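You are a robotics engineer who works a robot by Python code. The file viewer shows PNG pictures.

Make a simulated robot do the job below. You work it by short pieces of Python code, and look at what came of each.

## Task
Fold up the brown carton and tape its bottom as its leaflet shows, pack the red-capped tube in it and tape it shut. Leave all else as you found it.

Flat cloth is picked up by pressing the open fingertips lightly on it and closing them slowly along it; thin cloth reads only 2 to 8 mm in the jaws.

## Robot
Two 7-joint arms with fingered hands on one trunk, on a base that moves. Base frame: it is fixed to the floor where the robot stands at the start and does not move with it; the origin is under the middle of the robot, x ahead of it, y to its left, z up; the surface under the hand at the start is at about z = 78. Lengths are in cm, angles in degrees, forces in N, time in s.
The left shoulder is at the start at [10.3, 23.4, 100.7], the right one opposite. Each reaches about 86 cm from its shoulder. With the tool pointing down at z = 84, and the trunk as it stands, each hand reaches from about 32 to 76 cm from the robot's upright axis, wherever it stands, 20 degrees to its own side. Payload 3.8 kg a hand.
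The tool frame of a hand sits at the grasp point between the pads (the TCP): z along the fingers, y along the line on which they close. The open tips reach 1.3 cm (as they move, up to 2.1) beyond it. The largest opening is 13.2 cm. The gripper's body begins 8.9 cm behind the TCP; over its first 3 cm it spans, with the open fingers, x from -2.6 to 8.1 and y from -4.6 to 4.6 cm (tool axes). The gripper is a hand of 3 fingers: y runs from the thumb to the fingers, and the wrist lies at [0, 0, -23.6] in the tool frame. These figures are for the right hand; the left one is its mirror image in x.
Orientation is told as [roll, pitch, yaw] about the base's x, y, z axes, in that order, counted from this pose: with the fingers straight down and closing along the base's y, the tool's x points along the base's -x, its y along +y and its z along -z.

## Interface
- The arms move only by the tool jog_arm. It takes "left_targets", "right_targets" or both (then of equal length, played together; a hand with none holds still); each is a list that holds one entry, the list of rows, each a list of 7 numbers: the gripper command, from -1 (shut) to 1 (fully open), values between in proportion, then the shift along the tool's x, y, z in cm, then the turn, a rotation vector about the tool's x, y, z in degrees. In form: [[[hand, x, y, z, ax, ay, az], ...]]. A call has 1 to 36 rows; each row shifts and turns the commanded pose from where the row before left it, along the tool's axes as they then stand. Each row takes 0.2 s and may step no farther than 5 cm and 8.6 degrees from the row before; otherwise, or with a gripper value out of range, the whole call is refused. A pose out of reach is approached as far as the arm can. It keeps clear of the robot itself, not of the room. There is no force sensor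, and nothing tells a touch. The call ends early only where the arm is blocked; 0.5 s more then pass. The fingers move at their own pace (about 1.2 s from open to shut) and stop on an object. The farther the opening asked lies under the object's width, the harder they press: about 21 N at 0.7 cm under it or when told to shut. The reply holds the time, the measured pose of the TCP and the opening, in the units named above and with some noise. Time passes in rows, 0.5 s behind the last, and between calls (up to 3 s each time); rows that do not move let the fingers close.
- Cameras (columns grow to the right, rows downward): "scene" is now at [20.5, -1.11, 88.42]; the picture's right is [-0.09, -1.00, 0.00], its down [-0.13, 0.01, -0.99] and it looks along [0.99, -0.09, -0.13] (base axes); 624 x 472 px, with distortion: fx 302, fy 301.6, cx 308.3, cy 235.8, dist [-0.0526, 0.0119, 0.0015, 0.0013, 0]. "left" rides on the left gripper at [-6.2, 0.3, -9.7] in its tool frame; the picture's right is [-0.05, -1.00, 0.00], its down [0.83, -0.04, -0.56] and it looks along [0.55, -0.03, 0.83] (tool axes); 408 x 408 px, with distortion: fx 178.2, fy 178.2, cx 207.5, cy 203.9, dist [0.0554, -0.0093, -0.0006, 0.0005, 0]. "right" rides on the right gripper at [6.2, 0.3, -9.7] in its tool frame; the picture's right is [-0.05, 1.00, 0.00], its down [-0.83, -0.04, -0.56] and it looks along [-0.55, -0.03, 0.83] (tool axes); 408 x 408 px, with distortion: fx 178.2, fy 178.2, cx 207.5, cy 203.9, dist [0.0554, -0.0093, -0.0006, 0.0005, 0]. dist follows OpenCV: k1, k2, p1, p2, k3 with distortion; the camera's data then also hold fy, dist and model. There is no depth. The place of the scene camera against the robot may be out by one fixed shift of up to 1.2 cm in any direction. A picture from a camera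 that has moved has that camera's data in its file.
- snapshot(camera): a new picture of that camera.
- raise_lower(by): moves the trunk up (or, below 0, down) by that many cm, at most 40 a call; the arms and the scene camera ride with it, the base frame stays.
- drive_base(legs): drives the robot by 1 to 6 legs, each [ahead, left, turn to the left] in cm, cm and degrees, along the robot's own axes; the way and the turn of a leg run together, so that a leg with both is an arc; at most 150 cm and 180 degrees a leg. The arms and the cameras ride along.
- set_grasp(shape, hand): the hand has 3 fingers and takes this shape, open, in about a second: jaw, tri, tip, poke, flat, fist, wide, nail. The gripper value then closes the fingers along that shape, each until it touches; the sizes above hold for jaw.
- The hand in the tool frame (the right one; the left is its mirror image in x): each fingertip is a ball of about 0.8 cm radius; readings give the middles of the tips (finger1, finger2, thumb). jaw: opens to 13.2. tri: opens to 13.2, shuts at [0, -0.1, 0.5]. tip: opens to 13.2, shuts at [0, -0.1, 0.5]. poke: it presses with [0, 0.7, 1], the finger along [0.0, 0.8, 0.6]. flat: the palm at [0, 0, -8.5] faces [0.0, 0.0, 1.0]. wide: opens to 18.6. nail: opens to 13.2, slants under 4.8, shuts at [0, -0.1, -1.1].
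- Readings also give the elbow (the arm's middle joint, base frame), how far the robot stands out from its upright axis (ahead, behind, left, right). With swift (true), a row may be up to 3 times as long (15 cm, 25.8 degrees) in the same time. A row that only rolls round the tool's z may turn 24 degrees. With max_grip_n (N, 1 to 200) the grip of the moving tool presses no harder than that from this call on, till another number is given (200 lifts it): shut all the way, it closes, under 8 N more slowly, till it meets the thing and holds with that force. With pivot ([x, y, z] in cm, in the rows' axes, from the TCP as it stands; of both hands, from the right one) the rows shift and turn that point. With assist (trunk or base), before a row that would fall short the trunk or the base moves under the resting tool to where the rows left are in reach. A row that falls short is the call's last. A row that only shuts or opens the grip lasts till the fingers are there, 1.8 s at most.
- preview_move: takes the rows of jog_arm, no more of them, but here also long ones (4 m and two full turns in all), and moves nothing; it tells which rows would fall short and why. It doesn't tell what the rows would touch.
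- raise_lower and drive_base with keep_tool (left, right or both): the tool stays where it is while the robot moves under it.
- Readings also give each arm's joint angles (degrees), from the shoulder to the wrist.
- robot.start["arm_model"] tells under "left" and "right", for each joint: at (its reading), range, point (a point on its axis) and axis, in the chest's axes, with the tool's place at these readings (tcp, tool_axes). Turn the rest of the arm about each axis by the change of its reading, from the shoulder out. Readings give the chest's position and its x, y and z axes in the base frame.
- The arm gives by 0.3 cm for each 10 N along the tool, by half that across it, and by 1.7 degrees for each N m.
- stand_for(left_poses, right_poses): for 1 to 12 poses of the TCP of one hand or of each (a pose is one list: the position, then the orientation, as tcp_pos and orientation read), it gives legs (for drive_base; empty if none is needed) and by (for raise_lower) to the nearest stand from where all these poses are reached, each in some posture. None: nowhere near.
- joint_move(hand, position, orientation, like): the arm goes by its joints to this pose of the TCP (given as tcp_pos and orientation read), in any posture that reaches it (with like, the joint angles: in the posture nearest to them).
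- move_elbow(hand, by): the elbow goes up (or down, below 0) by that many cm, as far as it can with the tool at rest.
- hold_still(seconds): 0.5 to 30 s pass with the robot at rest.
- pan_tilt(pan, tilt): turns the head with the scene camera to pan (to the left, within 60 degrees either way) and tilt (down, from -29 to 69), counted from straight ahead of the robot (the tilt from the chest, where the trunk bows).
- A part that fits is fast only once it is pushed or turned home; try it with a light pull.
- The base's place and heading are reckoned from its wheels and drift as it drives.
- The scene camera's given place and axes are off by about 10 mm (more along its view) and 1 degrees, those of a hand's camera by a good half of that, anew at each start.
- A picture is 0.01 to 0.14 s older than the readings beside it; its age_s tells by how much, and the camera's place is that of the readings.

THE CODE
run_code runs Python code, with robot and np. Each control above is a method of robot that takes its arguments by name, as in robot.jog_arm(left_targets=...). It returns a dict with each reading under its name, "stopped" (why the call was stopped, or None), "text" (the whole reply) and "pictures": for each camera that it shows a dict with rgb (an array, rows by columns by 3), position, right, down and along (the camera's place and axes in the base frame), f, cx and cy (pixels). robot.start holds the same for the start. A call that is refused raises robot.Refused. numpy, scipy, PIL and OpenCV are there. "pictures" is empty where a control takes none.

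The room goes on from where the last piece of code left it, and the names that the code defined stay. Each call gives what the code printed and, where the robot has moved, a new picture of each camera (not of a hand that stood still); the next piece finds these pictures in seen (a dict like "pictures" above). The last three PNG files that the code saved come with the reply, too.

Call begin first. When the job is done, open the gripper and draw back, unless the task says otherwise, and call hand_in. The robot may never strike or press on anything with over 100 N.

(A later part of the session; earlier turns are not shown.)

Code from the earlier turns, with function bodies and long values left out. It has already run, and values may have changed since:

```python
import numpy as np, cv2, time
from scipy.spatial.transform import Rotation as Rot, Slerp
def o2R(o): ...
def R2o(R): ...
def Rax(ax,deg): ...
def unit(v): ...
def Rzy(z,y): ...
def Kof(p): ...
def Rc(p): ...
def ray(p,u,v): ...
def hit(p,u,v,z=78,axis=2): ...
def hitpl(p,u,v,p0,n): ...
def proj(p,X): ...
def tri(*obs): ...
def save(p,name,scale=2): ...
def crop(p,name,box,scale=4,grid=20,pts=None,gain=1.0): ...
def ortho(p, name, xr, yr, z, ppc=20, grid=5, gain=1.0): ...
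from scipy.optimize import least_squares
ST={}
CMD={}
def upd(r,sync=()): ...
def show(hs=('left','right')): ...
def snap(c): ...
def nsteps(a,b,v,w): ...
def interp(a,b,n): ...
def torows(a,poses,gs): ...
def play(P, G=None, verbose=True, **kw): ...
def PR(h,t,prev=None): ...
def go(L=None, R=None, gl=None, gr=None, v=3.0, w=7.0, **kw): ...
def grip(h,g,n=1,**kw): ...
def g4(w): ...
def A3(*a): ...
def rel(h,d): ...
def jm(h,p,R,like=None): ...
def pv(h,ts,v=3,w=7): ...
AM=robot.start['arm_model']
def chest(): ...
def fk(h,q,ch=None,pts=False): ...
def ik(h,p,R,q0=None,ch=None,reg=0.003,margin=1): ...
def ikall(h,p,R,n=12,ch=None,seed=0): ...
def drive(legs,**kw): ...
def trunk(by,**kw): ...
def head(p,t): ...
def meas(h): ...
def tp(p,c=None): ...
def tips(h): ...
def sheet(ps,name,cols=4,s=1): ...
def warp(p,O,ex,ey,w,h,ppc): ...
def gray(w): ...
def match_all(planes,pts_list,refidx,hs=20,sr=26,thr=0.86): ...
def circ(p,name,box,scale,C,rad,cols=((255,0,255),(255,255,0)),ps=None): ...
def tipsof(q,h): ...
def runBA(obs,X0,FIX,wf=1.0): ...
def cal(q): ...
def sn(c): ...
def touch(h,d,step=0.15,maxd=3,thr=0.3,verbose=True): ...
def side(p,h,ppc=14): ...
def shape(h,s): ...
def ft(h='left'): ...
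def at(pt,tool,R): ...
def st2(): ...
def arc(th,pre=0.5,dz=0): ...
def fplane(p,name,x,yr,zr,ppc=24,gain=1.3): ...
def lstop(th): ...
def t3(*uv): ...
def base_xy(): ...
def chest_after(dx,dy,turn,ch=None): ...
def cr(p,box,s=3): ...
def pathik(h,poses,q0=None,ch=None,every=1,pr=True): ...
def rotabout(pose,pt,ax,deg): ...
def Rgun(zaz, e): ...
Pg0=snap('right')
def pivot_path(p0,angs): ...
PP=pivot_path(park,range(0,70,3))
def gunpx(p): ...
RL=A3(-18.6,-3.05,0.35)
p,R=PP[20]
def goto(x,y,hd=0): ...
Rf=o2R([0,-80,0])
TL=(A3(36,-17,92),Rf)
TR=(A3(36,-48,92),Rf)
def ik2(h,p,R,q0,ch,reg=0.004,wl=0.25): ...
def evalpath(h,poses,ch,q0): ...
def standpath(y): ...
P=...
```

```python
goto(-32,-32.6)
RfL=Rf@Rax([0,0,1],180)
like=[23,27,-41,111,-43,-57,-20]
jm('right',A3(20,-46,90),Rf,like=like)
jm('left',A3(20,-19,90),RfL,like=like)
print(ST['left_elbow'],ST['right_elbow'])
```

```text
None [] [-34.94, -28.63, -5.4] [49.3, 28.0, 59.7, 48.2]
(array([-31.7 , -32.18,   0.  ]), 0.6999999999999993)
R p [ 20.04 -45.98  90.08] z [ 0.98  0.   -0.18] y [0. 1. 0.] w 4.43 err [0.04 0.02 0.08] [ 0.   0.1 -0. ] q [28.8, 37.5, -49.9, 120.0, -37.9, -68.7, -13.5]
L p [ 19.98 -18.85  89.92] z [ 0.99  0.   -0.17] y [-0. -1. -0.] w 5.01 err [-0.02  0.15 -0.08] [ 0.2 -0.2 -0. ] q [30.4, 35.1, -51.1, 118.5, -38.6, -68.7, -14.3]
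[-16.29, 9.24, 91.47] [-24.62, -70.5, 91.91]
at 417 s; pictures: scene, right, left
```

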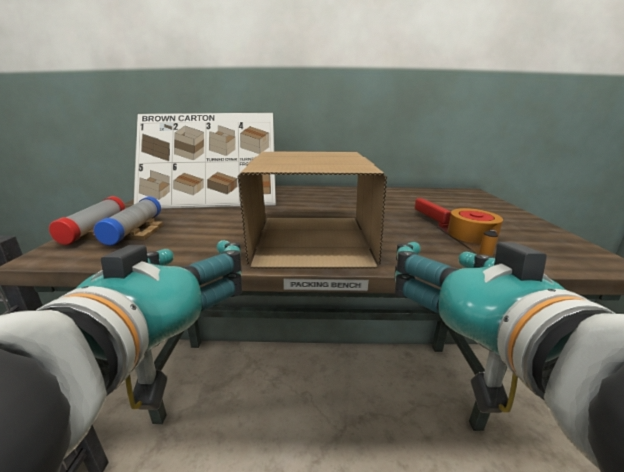

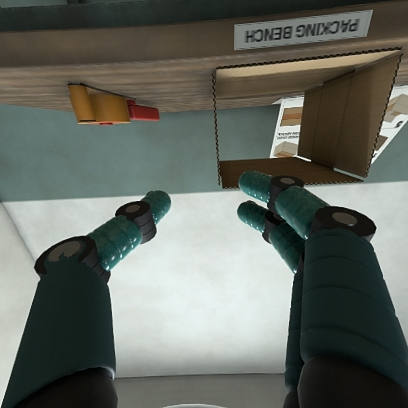

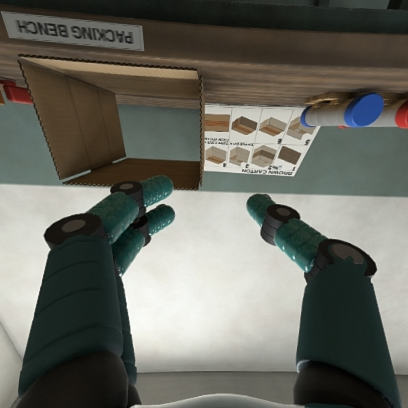

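```python
go(L=(A3(17,-20,88),RfL),R=(A3(17,-45,88),Rf),verbose=False)
goto(-15.5,-32.4); show(); upd(robot.hold_still(seconds=0.5))
S=snap('scene'); Lp=snap('left'); Rp=snap('right')
crop(S,'a.png',(180,100,460,360),4,gain=1.3); crop(Lp,'b.png',(0,0,408,300),3,gain=1.5); crop(Rp,'c.png',(0,0,408,300),3,gain=1.5)
```

```text
None [] [-18.84, -30.1, -5.8] [51.0, 28.0, 46.1, 47.4]
(array([-15.53, -31.93,   0.  ]), 0.2999999999999998)
L p [ 33.47 -20.32  88.12] z [ 0.98 -0.   -0.17] y [-0.01 -1.   -0.  ] w 5.01 err [0. 0. 0.] [0. 0. 0.] q [26.5, 33.5, -53.8, 119.6, -44.0, -69.6, -13.3]
R p [ 33.33 -45.29  87.91] z [ 0.98 -0.   -0.18] y [0. 1. 0.] w 4.43 err [0. 0. 0.] [0. 0. 0.] q [25.0, 35.7, -52.7, 121.0, -43.9, -69.7, -12.3]
at 420 s; pictures: scene, right, left, a.png, b.png, c.png
```

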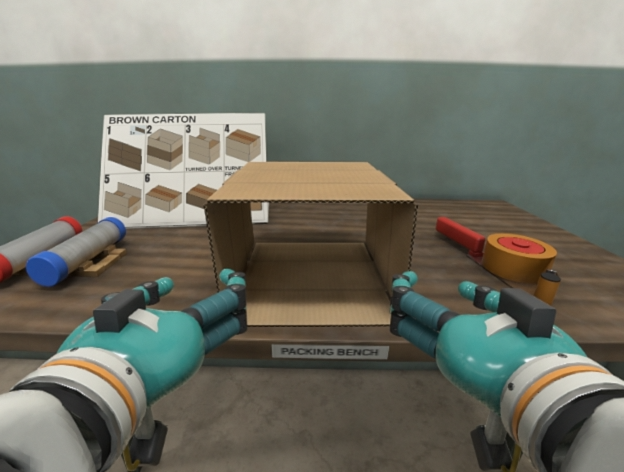

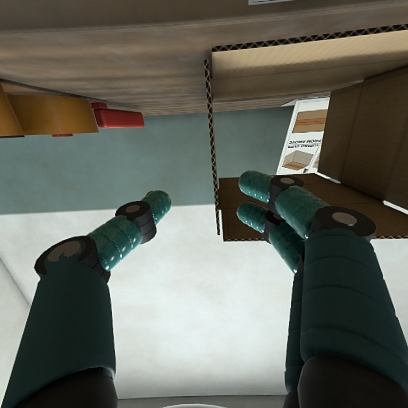

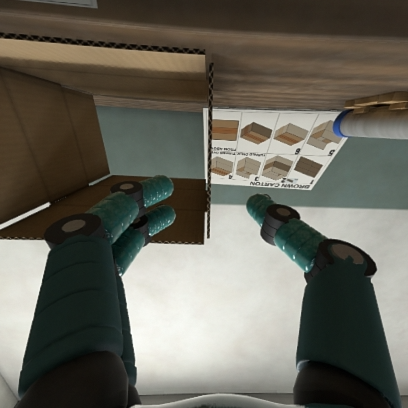

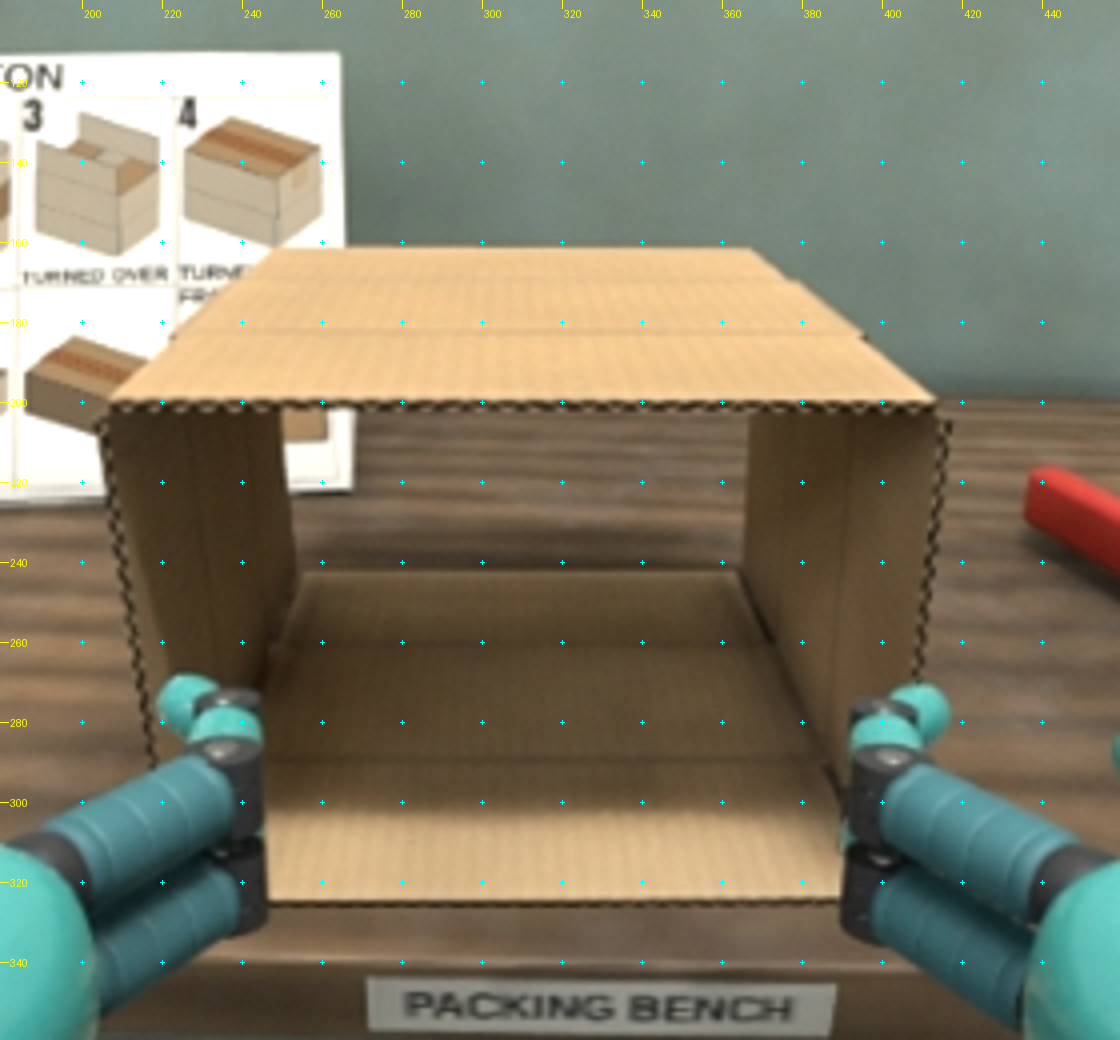

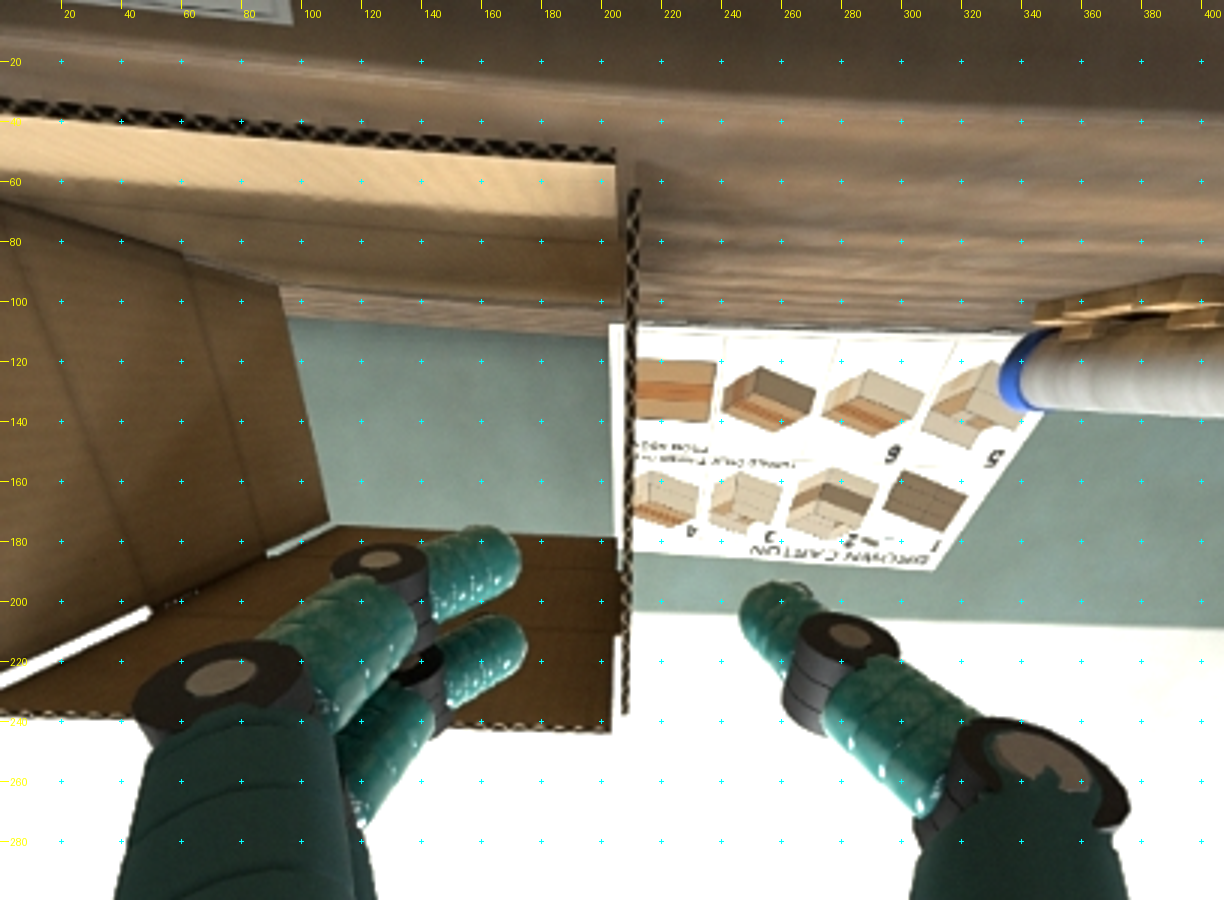

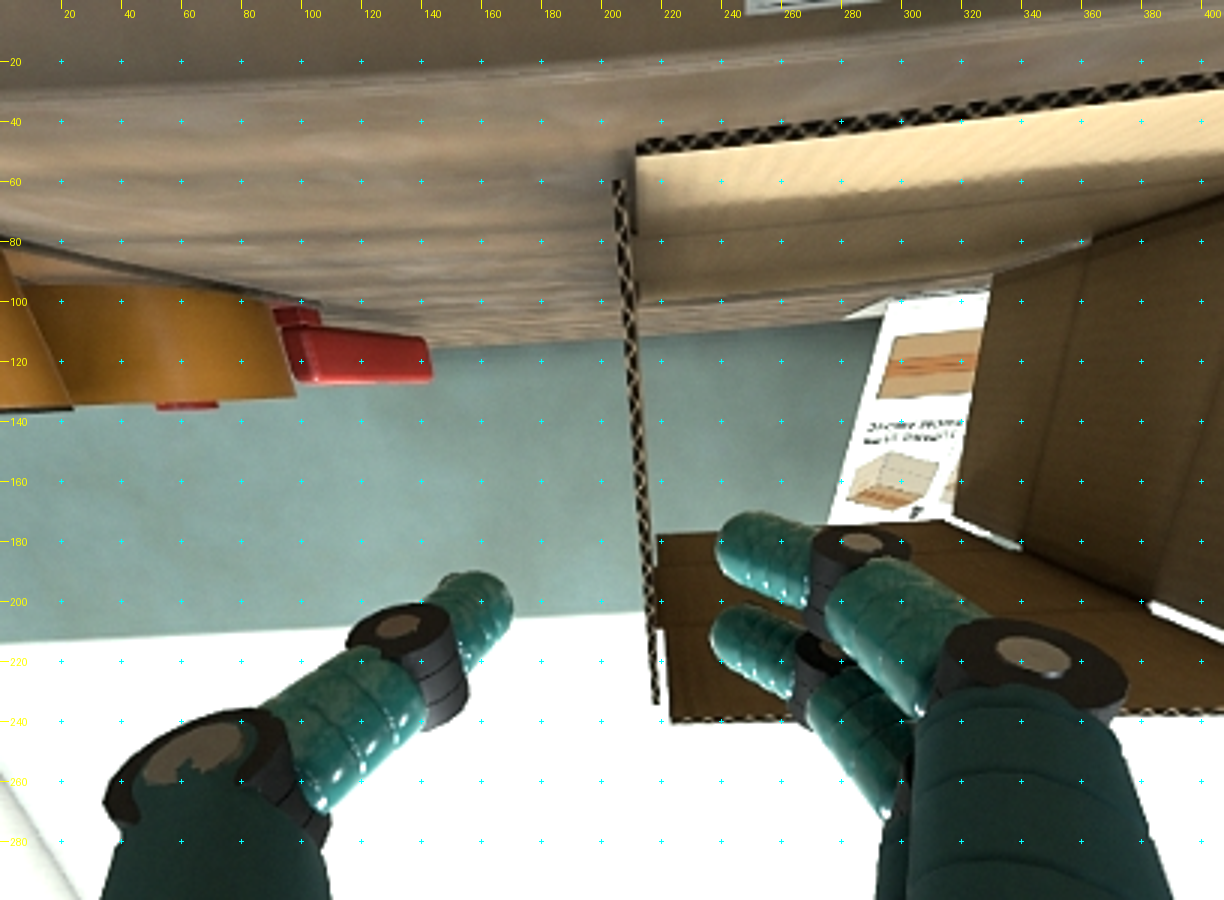

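```python
print(tri((S,204.5,204.5),(Lp,208,237.5)),tri((S,416.5,204.5),(Rp,218,234)))
print(hit(Lp,211,62.5,78.65),hit(Rp,206,59.5,78.65))
print('far top',hit(S,247.5,161.5,95.3),hit(S,367,161.5,95.3),'near top',hit(S,207,199,95.3),hit(S,413.5,199,95.3))
print('far bottom',hit(S,255,242.5,78.35),hit(S,363.5,242.5,78.35))
print(tri((Lp,203.5,243.5),(S,207,201)),tri((Rp,223,240),(S,413.5,201)))
```

```text
(array([ 39.95, -20.07,  94.99]), [0.03, 0.03]) (array([ 40.46, -44.35,  95.08]), [0.01, 0.01])
[ 40.98 -20.6   78.65] [ 41.09 -44.86  78.65]
far top [ 69.59 -19.26  95.3 ] [ 70.88 -43.93  95.3 ] near top [ 41.19 -19.98  95.3 ] [ 42.   -44.45  95.3 ]
far bottom [ 66.9  -20.29  78.35] [ 67.46 -43.92  78.35]
(array([ 39.52, -20.57,  95.53]), [0.03, 0.03]) (array([ 40.02, -43.8 ,  95.62]), [0.02, 0.02])
at 420 s; pictures: none, as the robot has not moved
```

```python
yl,yr=-20.3,-44.55
go(L=[(A3(37,yl,88.3),RfL),(A3(45.8,yl,86.9),RfL)],R=[(A3(37.4,yr,88.3),Rf),(A3(46.3,yr,86.9),Rf)],v=1.5)
go(L=CMD['left'],R=CMD['right'],gl=-1,gr=-1,verbose=False); upd(robot.hold_still(seconds=1.5)); ft('left'); ft('right'); show()
def stp(h,y):
    b=CMD[h]; c=(b[0]+A3(0,0,17),b[1]); d=(A3(41,y,104.5),Rax([0,1,0],90)@b[1]); return [c,d]
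pv('left',stp('left',yl)); pv('right',stp('right',yr))
```

```text
L p [ 45.83 -20.31  86.74] z [ 0.98  0.   -0.17] y [ 0. -1. -0.] w 5.01 err [ 0.03 -0.01 -0.16] [ 0.1 -0.   0.2] q [39.3, 29.1, -49.1, 96.2, -37.1, -57.5, -8.8]
R p [ 46.45 -44.64  86.95] z [ 0.98 -0.   -0.18] y [0. 1. 0.] w 4.43 err [ 0.15 -0.09  0.05] [ 0.1  0.1 -0.1] q [39.0, 30.4, -48.2, 96.5, -36.3, -57.1, -8.6]
427.1 0.0 [[-1.19, 0.9, 0.47], [1.19, 0.86, 0.48], [-0.03, -0.68, 0.4]]
427.1 0.0 [[1.26, 0.73, 0.59], [-1.24, 0.67, 0.5], [-0.01, -0.68, 0.33]]
L p [ 45.85 -20.16  86.92] z [ 0.98  0.01 -0.17] y [ 0.01 -1.   -0.  ] w 0.0 err [0.05 0.14 0.02] [ 0.1 -0.   0.4] q [39.3, 29.1, -49.1, 96.3, -37.0, -57.5, -8.9]
R p [ 46.36 -44.61  86.89] z [ 0.98 -0.   -0.18] y [0. 1. 0.] w 0.0 err [ 0.06 -0.06 -0.01] [ 0.1  0.1 -0.1] q [39.0, 30.5, -48.2, 96.6, -36.3, -57.1, -8.6]
every row is in reach
left fingertips at the last pose, as now bent (base frame): [[37.2, -25.2, 104.1], [39.6, -25.5, 103.7], [38.6, -23.9, 104.0]]
every row is in reach
right fingertips at the last pose, as now bent (base frame): [[34.8, -47.9, 104.3], [37.2, -48.1, 103.9], [35.9, -49.4, 104.2]]
at 427 s; pictures: scene, right, left
```

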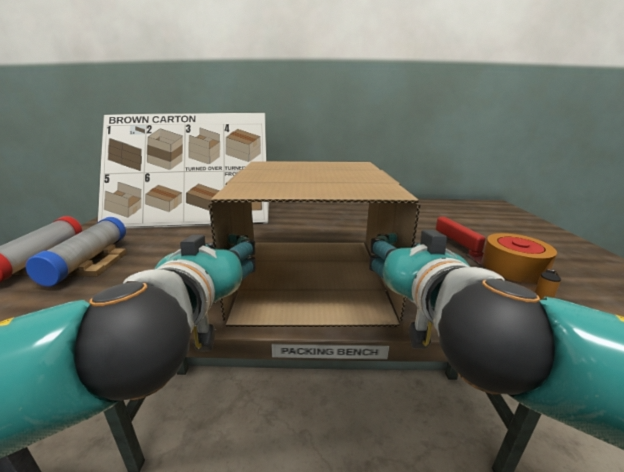

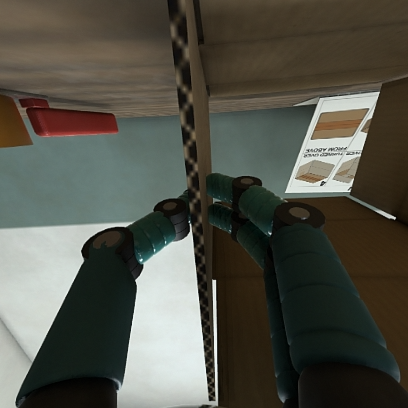

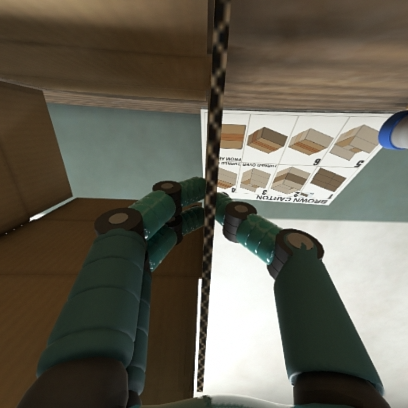

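```python
bl,br=CMD['left'],CMD['right']
def both(phi,z,dx):
    M=Rax([0,1,0],phi); return (A3(bl[0][0]+dx,yl,z),M@bl[1]),(A3(br[0][0]+dx,yr,z),M@br[1])
W1=[both(0,92,0),both(10,99,0),both(30,104,-1),both(45,105,-2)]
go(L=[w[0] for w in W1],R=[w[1] for w in W1],v=1.5,w=3)
```

```text
L p [ 43.84 -20.22 104.88] z [ 0.57  0.   -0.82] y [ 0. -1.  0.] w 0.0 err [ 0.04  0.08 -0.12] [-0.1  0.1  0.1] q [72.0, 31.8, -28.5, 99.4, 36.8, -106.9, -41.1]
R p [ 44.45 -44.64 105.12] z [ 0.58  0.   -0.82] y [-0.  1.  0.] w 0.0 err [ 0.15 -0.09  0.12] [ 0.2 -0.3  0.1] q [71.8, 34.1, -28.7, 99.7, 38.1, -105.8, -40.7]
at 432 s; pictures: scene, right, left
```

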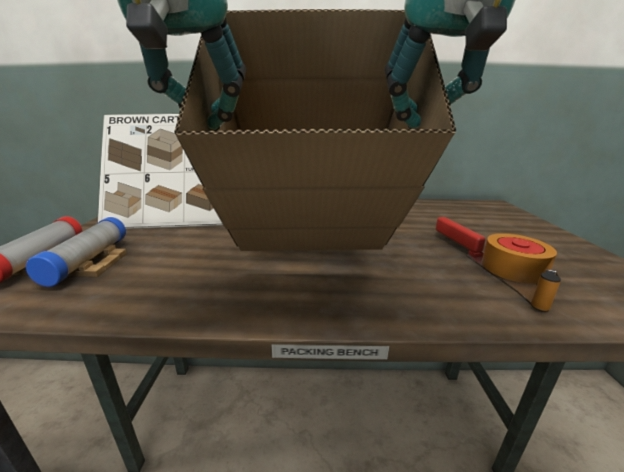

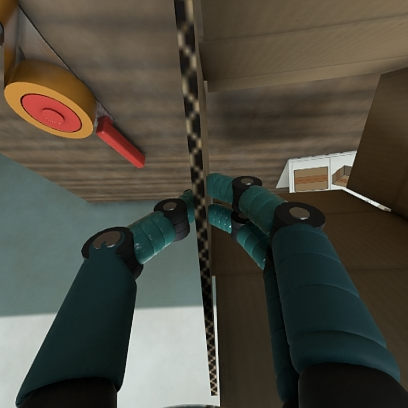

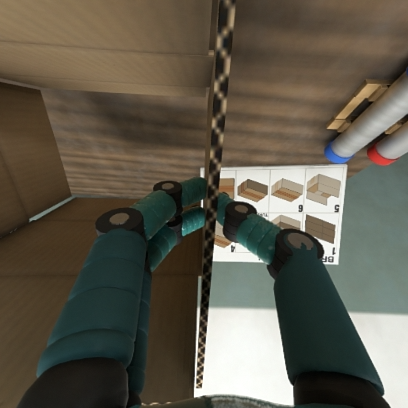

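```python
W1=[both(70,104.5,-4),both(90,103.5,-5)]
go(L=[w[0] for w in W1],R=[w[1] for w in W1],v=1.5,w=3)
```

```text
L p [ 40.75 -20.19 103.49] z [-0.17 -0.   -0.99] y [ 0. -1.  0.] w 0.0 err [-0.05  0.11 -0.01] [-0.1 -0.1  0.2] q [97.3, 31.3, -54.3, 50.9, 85.2, -112.1, -50.0]
R p [ 41.29 -44.65 103.61] z [-0.17  0.   -0.98] y [0. 1. 0.] w 0.0 err [-0.01 -0.1   0.11] [ 0.1 -0.  -0.1] q [97.4, 32.8, -55.4, 50.6, 86.1, -111.7, -50.7]
at 435 s; pictures: scene, right, left
```

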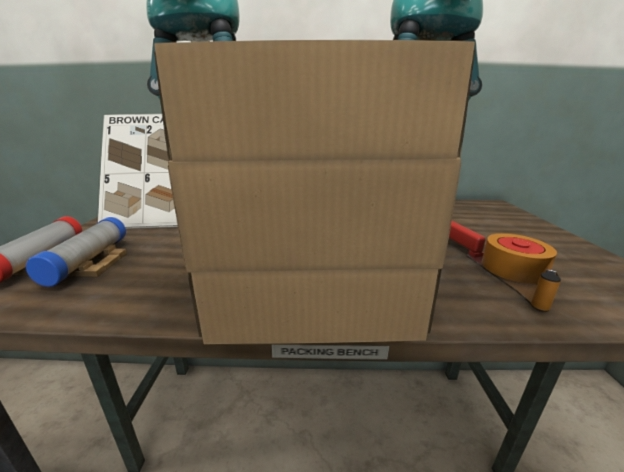

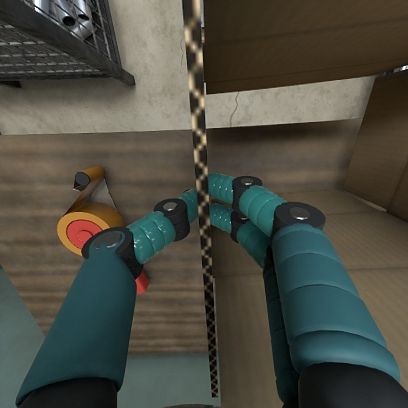

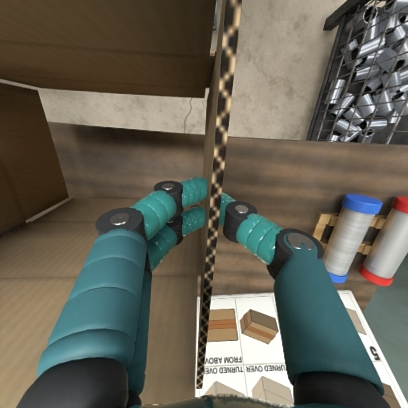

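```python
HL=12.3
def gunpath(c,zaz,ztop):
    z=A3(np.cos(np.radians(zaz)),np.sin(np.radians(zaz)),0); t=np.cross([0,0,-1.],z); c=A3(c[0],c[1],0)
    K=[(HL+3,-5,100),(HL+1.2,-5,100),(HL+1.2,0,100),(HL,1.2,95),(HL-6,1.2,85),(0,1.2,80),(-6,1.2,65),(-HL,1.2,50),(-HL-1.2,0,42),(-HL-1.2,-5,40),(-HL-1.2,-5.5,65),(-HL-5,-5.5,65)]
    return [at(c+t*s+A3(0,0,ztop+dz),RL,Rgun(zaz,e)) for s,dz,e in K]
b,hd=base_xy(); c_,C_=chest(); M=Rax([0,0,1],-hd); CH_TOP=(M@(c_-b),M@C_); print(CH_TOP)
res=[]
t0=time.time()
for zaz in (90,70,50):
    for cx in (44,50,56):
        for cy in (-5,-15,-25):
            P=gunpath((cx,cy),zaz,97.2); best=None
            for q0 in ([60,50,-40,80,130,-60,20],[30,30,-20,80,150,-80,60],[90,60,-70,70,170,-80,10]):
                q,e=ik2('right',*P[0],q0,CH_TOP,reg=0.001)
                r=evalpath('right',P,CH_TOP,q)
                if best is None or (r[0]>0.3,-r[1])<(best[0]>0.3,-best[1]): best=r
            tail=np.array([p+R[:,0]*10.6 for p,R in P]); wr=np.array([p-R[:,2]*23.6 for p,R in P])
            print(zaz,cx,cy,best[:3],best[3][0].round(),best[3][9].round(),'tail',tail[9].round(),'wr',wr[9].round())
print(time.time()-t0)
```

```text
(array([ -0.67,  -0.36, 117.24]), array([[ 0.98, -0.  ,  0.19],
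       [ 0.  ,  1.  ,  0.  ],
       [-0.19,  0.  ,  0.98]]))
90 44 -5 (4.66, 1, 40) [ 86.  25. -28.  12. 136. -89.   7.] [ -1.  28.  -0. 143. 114. -70. -14.] tail [ 10.  -5. 113.] wr [ 18. -29. 106.]
90 44 -15 (1.21, 1, 53) [ 84.  34. -34.  11. 143. -96.   6.] [-24.  63.  16. 143. 150. -56. -45.] tail [ 10. -15. 113.] wr [ 18. -39. 106.]
90 44 -25 (3.25, 8, 55) [  81.   43.  -36.   11.  148. -101.    6.] [ -9.  30.  41. 130. 141. -98. -14.] tail [ 10. -25. 113.] wr [ 18. -49. 106.]
90 50 -5 (4.01, 1, 58) [ 88.  26. -36.  11. 144. -81.   6.] [  7.  40.  -4. 143. 112. -55.  -8.] tail [ 16.  -5. 113.] wr [ 24. -29. 106.]
90 50 -15 (4.97, 6, 51) [ 86.  34. -40.  11. 149. -87.   6.] [ -2.  40.  17. 136. 130. -72. -18.] tail [ 16. -15. 113.] wr [ 24. -39. 106.]
90 50 -25 (6.86, 9, 34) [ 82.  40. -19.  11. 130. -93.   7.] [ -1.  35.  34. 123. 137. -95. -15.] tail [ 16. -25. 113.] wr [ 24. -49. 106.]
90 56 -5 (7.89, 9, 36) [ 88.  23. -18.  11. 124. -73.   8.] [ 17.  42.  -7. 133. 116. -55. -11.] tail [ 22.  -5. 113.] wr [ 30. -29. 106.]
90 56 -15 (8.73, 9, 45) [ 87.  33. -43.  11. 151. -78.   6.] [  8.  44.  10. 126. 130. -70. -19.] tail [ 22. -15. 113.] wr [ 30. -39. 106.]
90 56 -25 (10.47, 9, 43) [ 83.  39. -17.  11. 126. -83.   8.] [  7.  41.  26. 114. 136. -91. -19.] tail [ 22. -25. 113.] wr [ 30. -49. 106.]
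70 44 -5 (8.36, 1, 54) [ 57.  43. -20.  69. 130. -55.  29.] [-23. -22. -15. 143.  75. -88. -29.] tail [ 12.   6. 113.] wr [ 12. -19. 106.]
70 44 -15 (8.27, 1, 59) [ 57.  47. -12.  58. 132. -70.  24.] [-14.  25.   0. 143. 114. -59. -28.] tail [ 12.  -4. 113.] wr [ 12. -29. 106.]
70 44 -25 (4.08, 1, 57) [ 66.  51. -12.  31. 134. -89.  14.] [-40.  67.  18. 143. 163. -44. -67.] tail [ 12. -14. 113.] wr [ 12. -39. 106.]
70 50 -5 (5.1, 1, 51) [ 71.  36. -21.  42. 131. -65.  19.] [ -5. -22.  -7. 143.  67. -90. -14.] tail [ 18.   6. 113.] wr [ 18. -19. 106.]
70 50 -15 (4.9, 1, 43) [ 81.  39. -22.  13. 135. -85.   7.] [ -2.  31.  -0. 143. 105. -52. -12.] tail [ 18.  -4. 113.] wr [ 18. -29. 106.]
70 50 -25 (2.72, 1, 53) [ 79.  48. -34.  11. 148. -87.   6.] [-27.  69.  15. 143. 157. -34. -54.] tail [ 18. -14. 113.] wr [ 18. -39. 106.]
70 56 -5 (2.27, 1, 49) [ 86.  30. -40.  11. 149. -69.   6.] [  8.  -9.  -8. 143.  60. -78.   3.] tail [ 24.   6. 113.] wr [ 24. -19. 106.]
70 56 -15 (3.78, 1, 59) [ 84.  39. -42.  11. 153. -74.   6.] [  6.  36.  -2. 143.  92. -46.   4.] tail [ 24.  -4. 113.] wr [ 24. -29. 106.]
70 56 -25 (6.16, 5, 44) [ 81.  46. -37.  11. 150. -77.   6.] [ -6.  48.  14. 137. 123. -48. -17.] tail [ 24. -14. 113.] wr [ 24. -39. 106.]
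50 44 -5 (5.89, 1, 64) [ 41.  62. -22.  99. 128. -22.  43.] [-50. -22. -60. 143.  31. -48. -35.] tail [ 18.  17. 113.] wr [  9.  -7. 106.]
50 44 -15 (10.18, 1, 76) [ 34.  59.  -4.  88. 130. -42.  36.] [-44. -22. -29. 143.  72. -61. -50.] tail [ 18.   7. 113.] wr [  9. -17. 106.]
50 44 -25 (9.95, 1, 55) [ 35.  59.   5.  71. 133. -60.  28.] [-23.  13.  -0. 143. 107. -50. -37.] tail [ 18.  -3. 113.] wr [  9. -27. 106.]
50 50 -5 (2.85, 1, 50) [ 50.  54. -23.  83. 127. -30.  38.] [-15. -20. -47. 143.  15. -55.   1.] tail [ 24.  17. 113.] wr [ 15.  -7. 106.]
50 50 -15 (6.88, 1, 55) [ 46.  54. -10.  72. 130. -47.  31.] [-18. -22. -18. 143.  57. -65. -24.] tail [ 24.   7. 113.] wr [ 15. -17. 106.]
50 50 -25 (6.91, 1, 50) [ 51.  56.  -4.  51. 133. -66.  22.] [ -8.  23.  -0. 143.  91. -42. -12.] tail [ 24.  -3. 113.] wr [ 15. -27. 106.]
50 56 -5 (0.02, 2, 34) [ 60.  46. -23.  64. 128. -39.  30.] [ 36.  20. -52. 139. -10. -53.  78.] tail [ 30.  17. 113.] wr [ 21.  -7. 106.]
50 56 -15 (3.17, 1, 56) [ 61.  49. -15.  49. 132. -55.  22.] [ -0. -22. -11. 143.  44. -72.  -7.] tail [ 30.   7. 113.] wr [ 21. -17. 106.]
50 56 -25 (3.45, 1, 51) [ 76.  50. -24.  11. 142. -76.   6.] [  3.  23.  -1. 143.  71. -45.  11.] tail [ 30.  -3. 113.] wr [ 21. -27. 106.]
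33.99104642868042
at 435 s; pictures: none, as the robot has not moved
```

```python
head(0,10)
go(L=rel('left',[-5,0,0]),R=rel('right',[-5,0,0]),v=1.5,verbose=False)
goto(8,-37); show()
pl,pr_=CMD['left'],CMD['right']; c0=(pl[0]+pr_[0])/2; d0=pl[0]-pr_[0]; yaw0=np.degrees(np.arctan2(d0[1],d0[0])); print(c0,d0,yaw0)
def carry(c,yaw):
    M=Rax([0,0,1],yaw-yaw0); c=np.array(c,float)
    return (c+M@(pl[0]-c0),M@pl[1]),(c+M@(pr_[0]-c0),M@pr_[1])
n=24; cT=A3(53.5,-33,103)
W1=[carry(c0+(cT-c0)*i/n,yaw0+(0-yaw0)*i/n) for i in range(1,n+1)]+[carry(cT+A3(0,0,-3.5),0)]
pv('left',[w[0] for w in W1]); pv('right',[w[1] for w in W1])
```

```text
None [] [3.84, -37.59, -5.8] [61.9, 28.0, 39.5, 40.4]
(array([  7.81, -36.97,   0.  ]), 0.2999999999999998)
L p [ 59.66 -25.45 103.36] z [-0.18  0.   -0.98] y [-0. -1. -0.] w 0.0 err [0. 0. 0.] [0. 0. 0.] q [95.5, 40.2, -59.2, 71.4, 95.4, -109.3, -37.2]
R p [ 60.   -49.82 103.45] z [-0.18  0.   -0.98] y [0. 1. 0.] w 0.0 err [0. 0. 0.] [0. 0. 0.] q [95.8, 42.0, -60.4, 71.3, 96.5, -108.6, -37.8]
[ 59.83 -37.63 103.41] [-0.34 24.36 -0.09] 90.8012460915771
every row is in reach
left fingertips at the last pose, as now bent (base frame): [[60.8, -38.4, 99.3], [60.4, -40.8, 99.0], [62.1, -39.8, 99.2]]
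every row is in reach
right fingertips at the last pose, as now bent (base frame): [[38.2, -36.0, 99.3], [37.9, -38.3, 98.9], [36.7, -37.0, 99.2]]
at 439 s; pictures: scene, right, left
```

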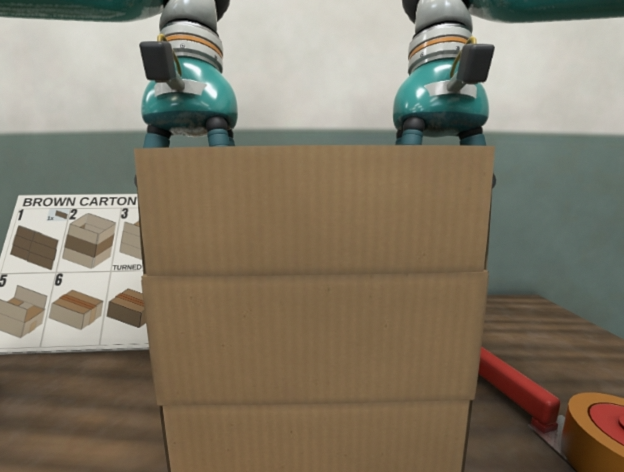

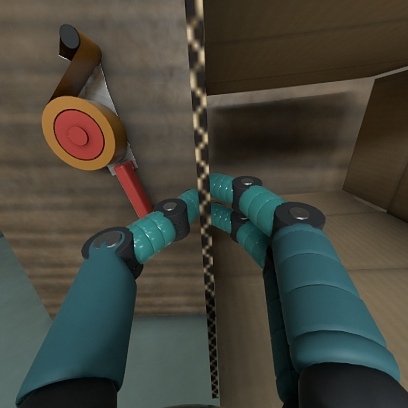

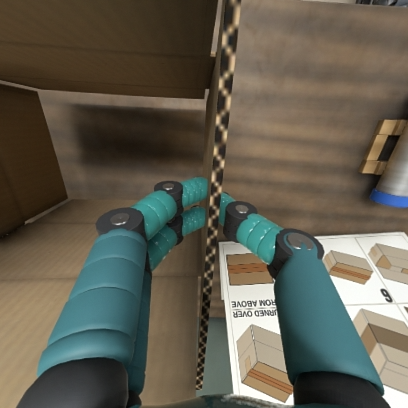

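```python
play({'left':[w[0] for w in W1[:24]],'right':[w[1] for w in W1[:24]]})
head(10,45); upd(robot.hold_still(seconds=1))
S=snap('scene'); Lp=snap('left'); Rp=snap('right')
fplane(S,'a.png',41.2,(-46,-20),(76,104),ppc=30)
```

```text
L p [ 65.36 -32.92 103.2 ] z [ 0.01  0.17 -0.98] y [-1.    0.01 -0.01] w 0.0 err [-0.32  0.08  0.25] [-0.2 -0.4  0.2] q [108.5, 22.6, -75.5, 48.9, 90.6, -101.4, -132.6]
R p [ 41.1  -32.79 103.13] z [ 0.01  0.17 -0.98] y [ 1.   -0.01  0.  ] w 0.0 err [-0.22  0.21  0.08] [-0.2 -0.1  0.2] q [106.0, 39.0, -69.8, 115.2, 100.1, -81.2, 100.7]
at 447 s; pictures: scene, right, left, a.png
```

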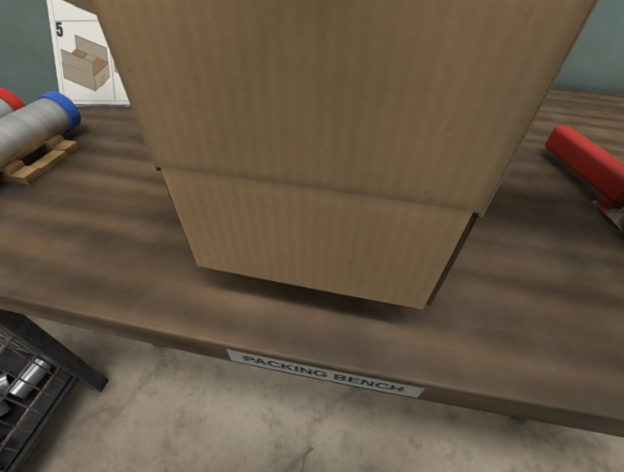

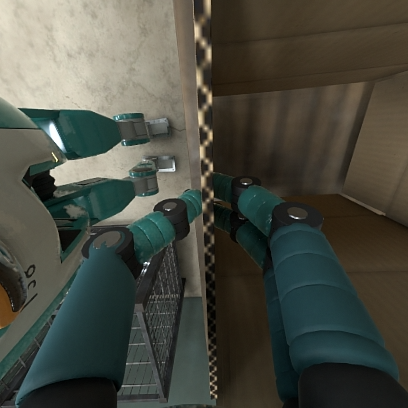

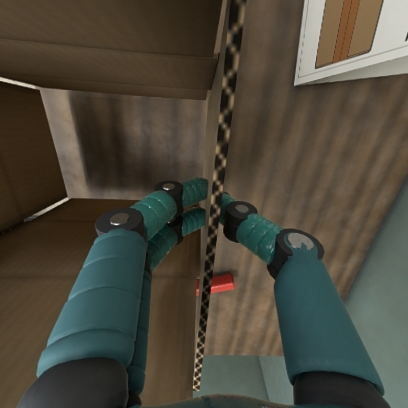

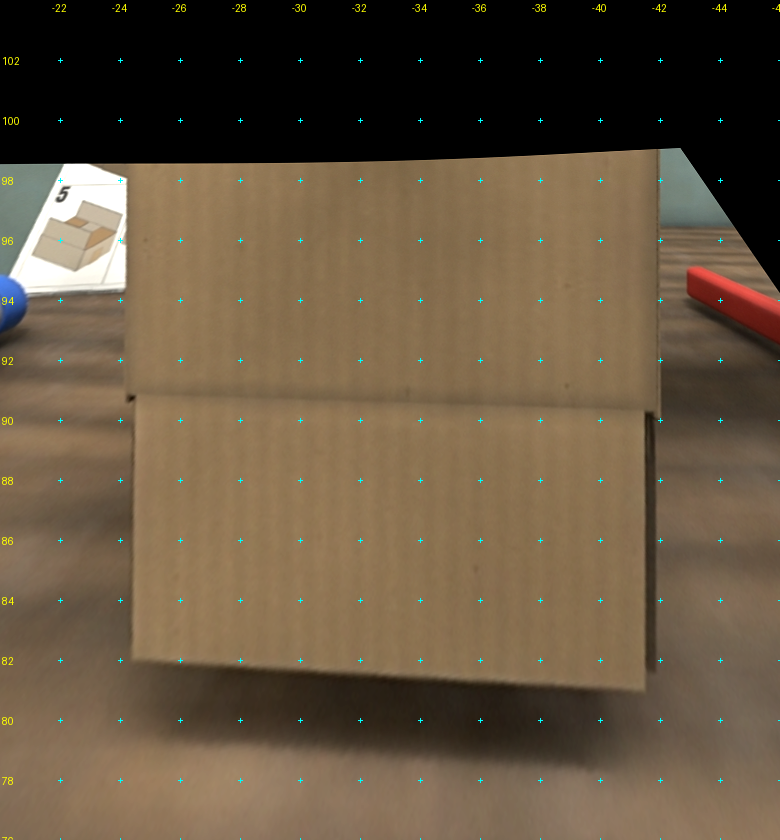

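```python
ims=[]
for z in (100.2,99.5,99.1):
    a,b=carry(A3(53.5,-33,z),0); go(L=a,R=b,v=0.8,verbose=False); ims.append(cr(snap('scene'),(150,150,500,350),2))
show(); sheet(ims,'a.png',2)
```

```text
L p [ 65.36 -32.88  99.14] z [ 0.01  0.17 -0.99] y [-1.    0.01 -0.01] w 0.0 err [-0.32  0.12  0.09] [-0.3 -0.2  0.4] q [104.8, 22.2, -76.0, 50.7, 88.7, -98.5, -131.2]
R p [ 41.14 -32.9   99.14] z [ 0.01  0.17 -0.99] y [ 1.   -0.01  0.  ] w 0.0 err [-0.18  0.1  -0.  ] [-0.3 -0.1  0.3] q [102.3, 38.0, -72.9, 116.4, 94.8, -78.6, 101.5]
at 449 s; pictures: scene, right, left, a.png
```

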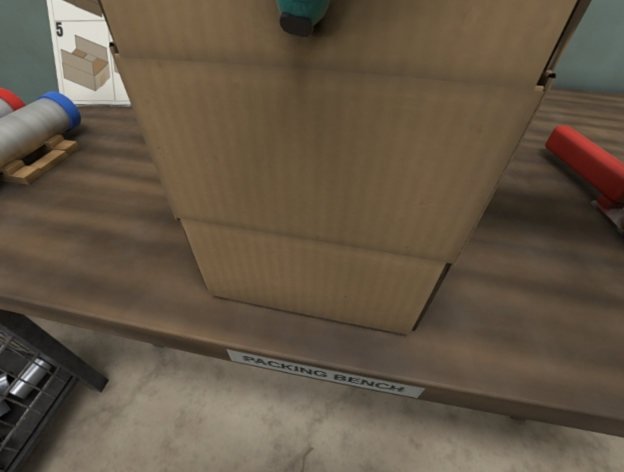

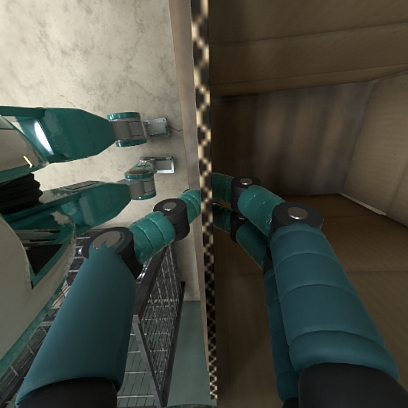

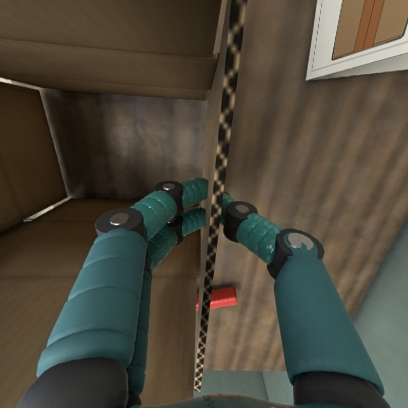

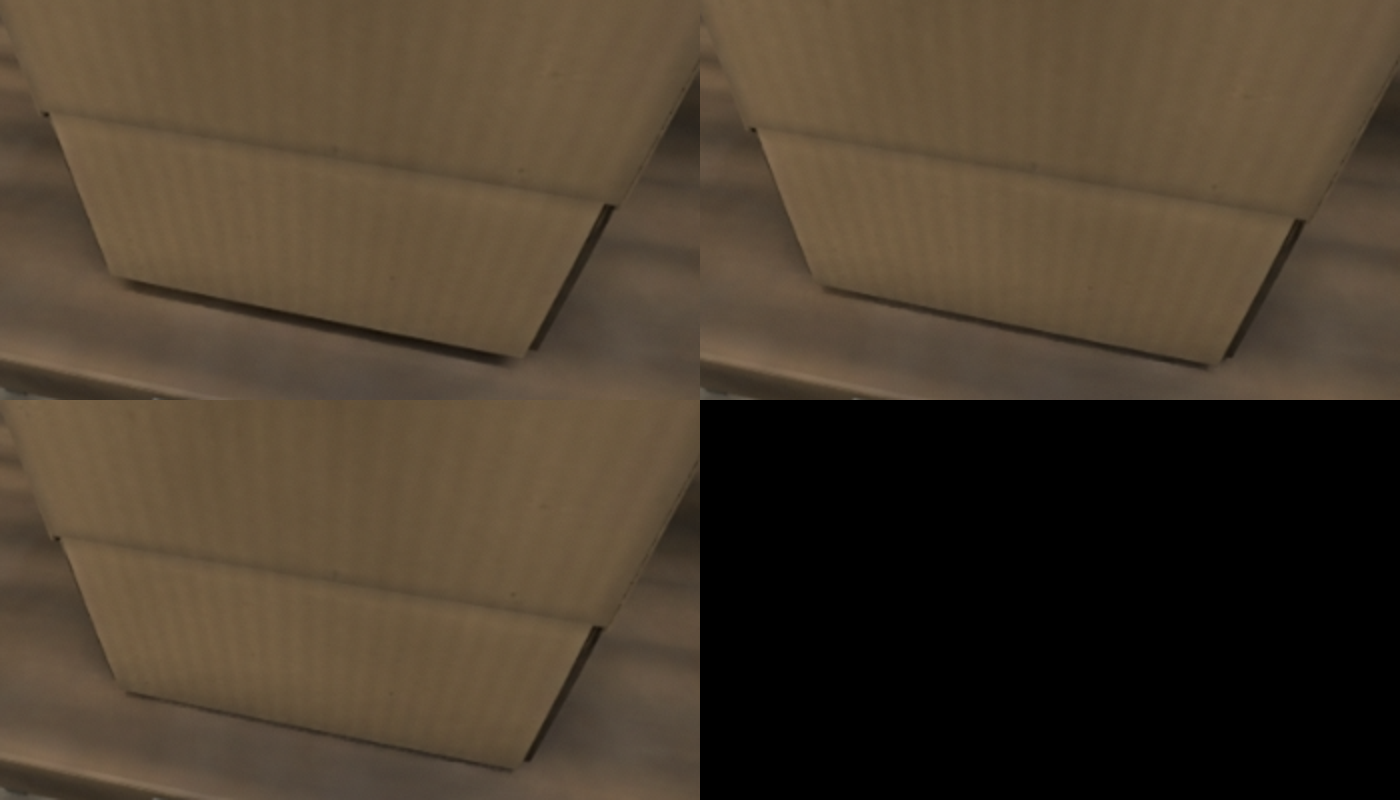

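```python
go(L=CMD['left'],R=CMD['right'],gl=g4(3),gr=g4(3),verbose=False); upd(robot.hold_still(seconds=1))
go(L=rel('left',[0,0,9]),R=rel('right',[0,0,9]),v=1.5)
head(10,25); upd(robot.hold_still(seconds=1))
S=snap('scene'); Lp=snap('left'); Rp=snap('right')
crop(Lp,'a.png',(0,0,408,408),3,gain=1.3); crop(Rp,'b.png',(0,0,408,408),3,gain=1.3)
```

```text
L p [ 65.4  -32.96 108.06] z [ 0.01  0.17 -0.99] y [-1.    0.01 -0.01] w 3.18 err [-0.28  0.04  0.01] [-0.3 -0.1  0.4] q [113.3, 21.6, -74.9, 43.2, 92.5, -105.5, -136.0]
R p [ 41.14 -32.93 108.24] z [ 0.01  0.18 -0.98] y [ 1.   -0.01  0.  ] w 2.98 err [-0.18  0.07  0.09] [-0.1 -0.1  0.3] q [109.7, 39.8, -65.1, 112.3, 106.0, -85.7, 99.3]
at 455 s; pictures: scene, right, left, a.png, b.png
```

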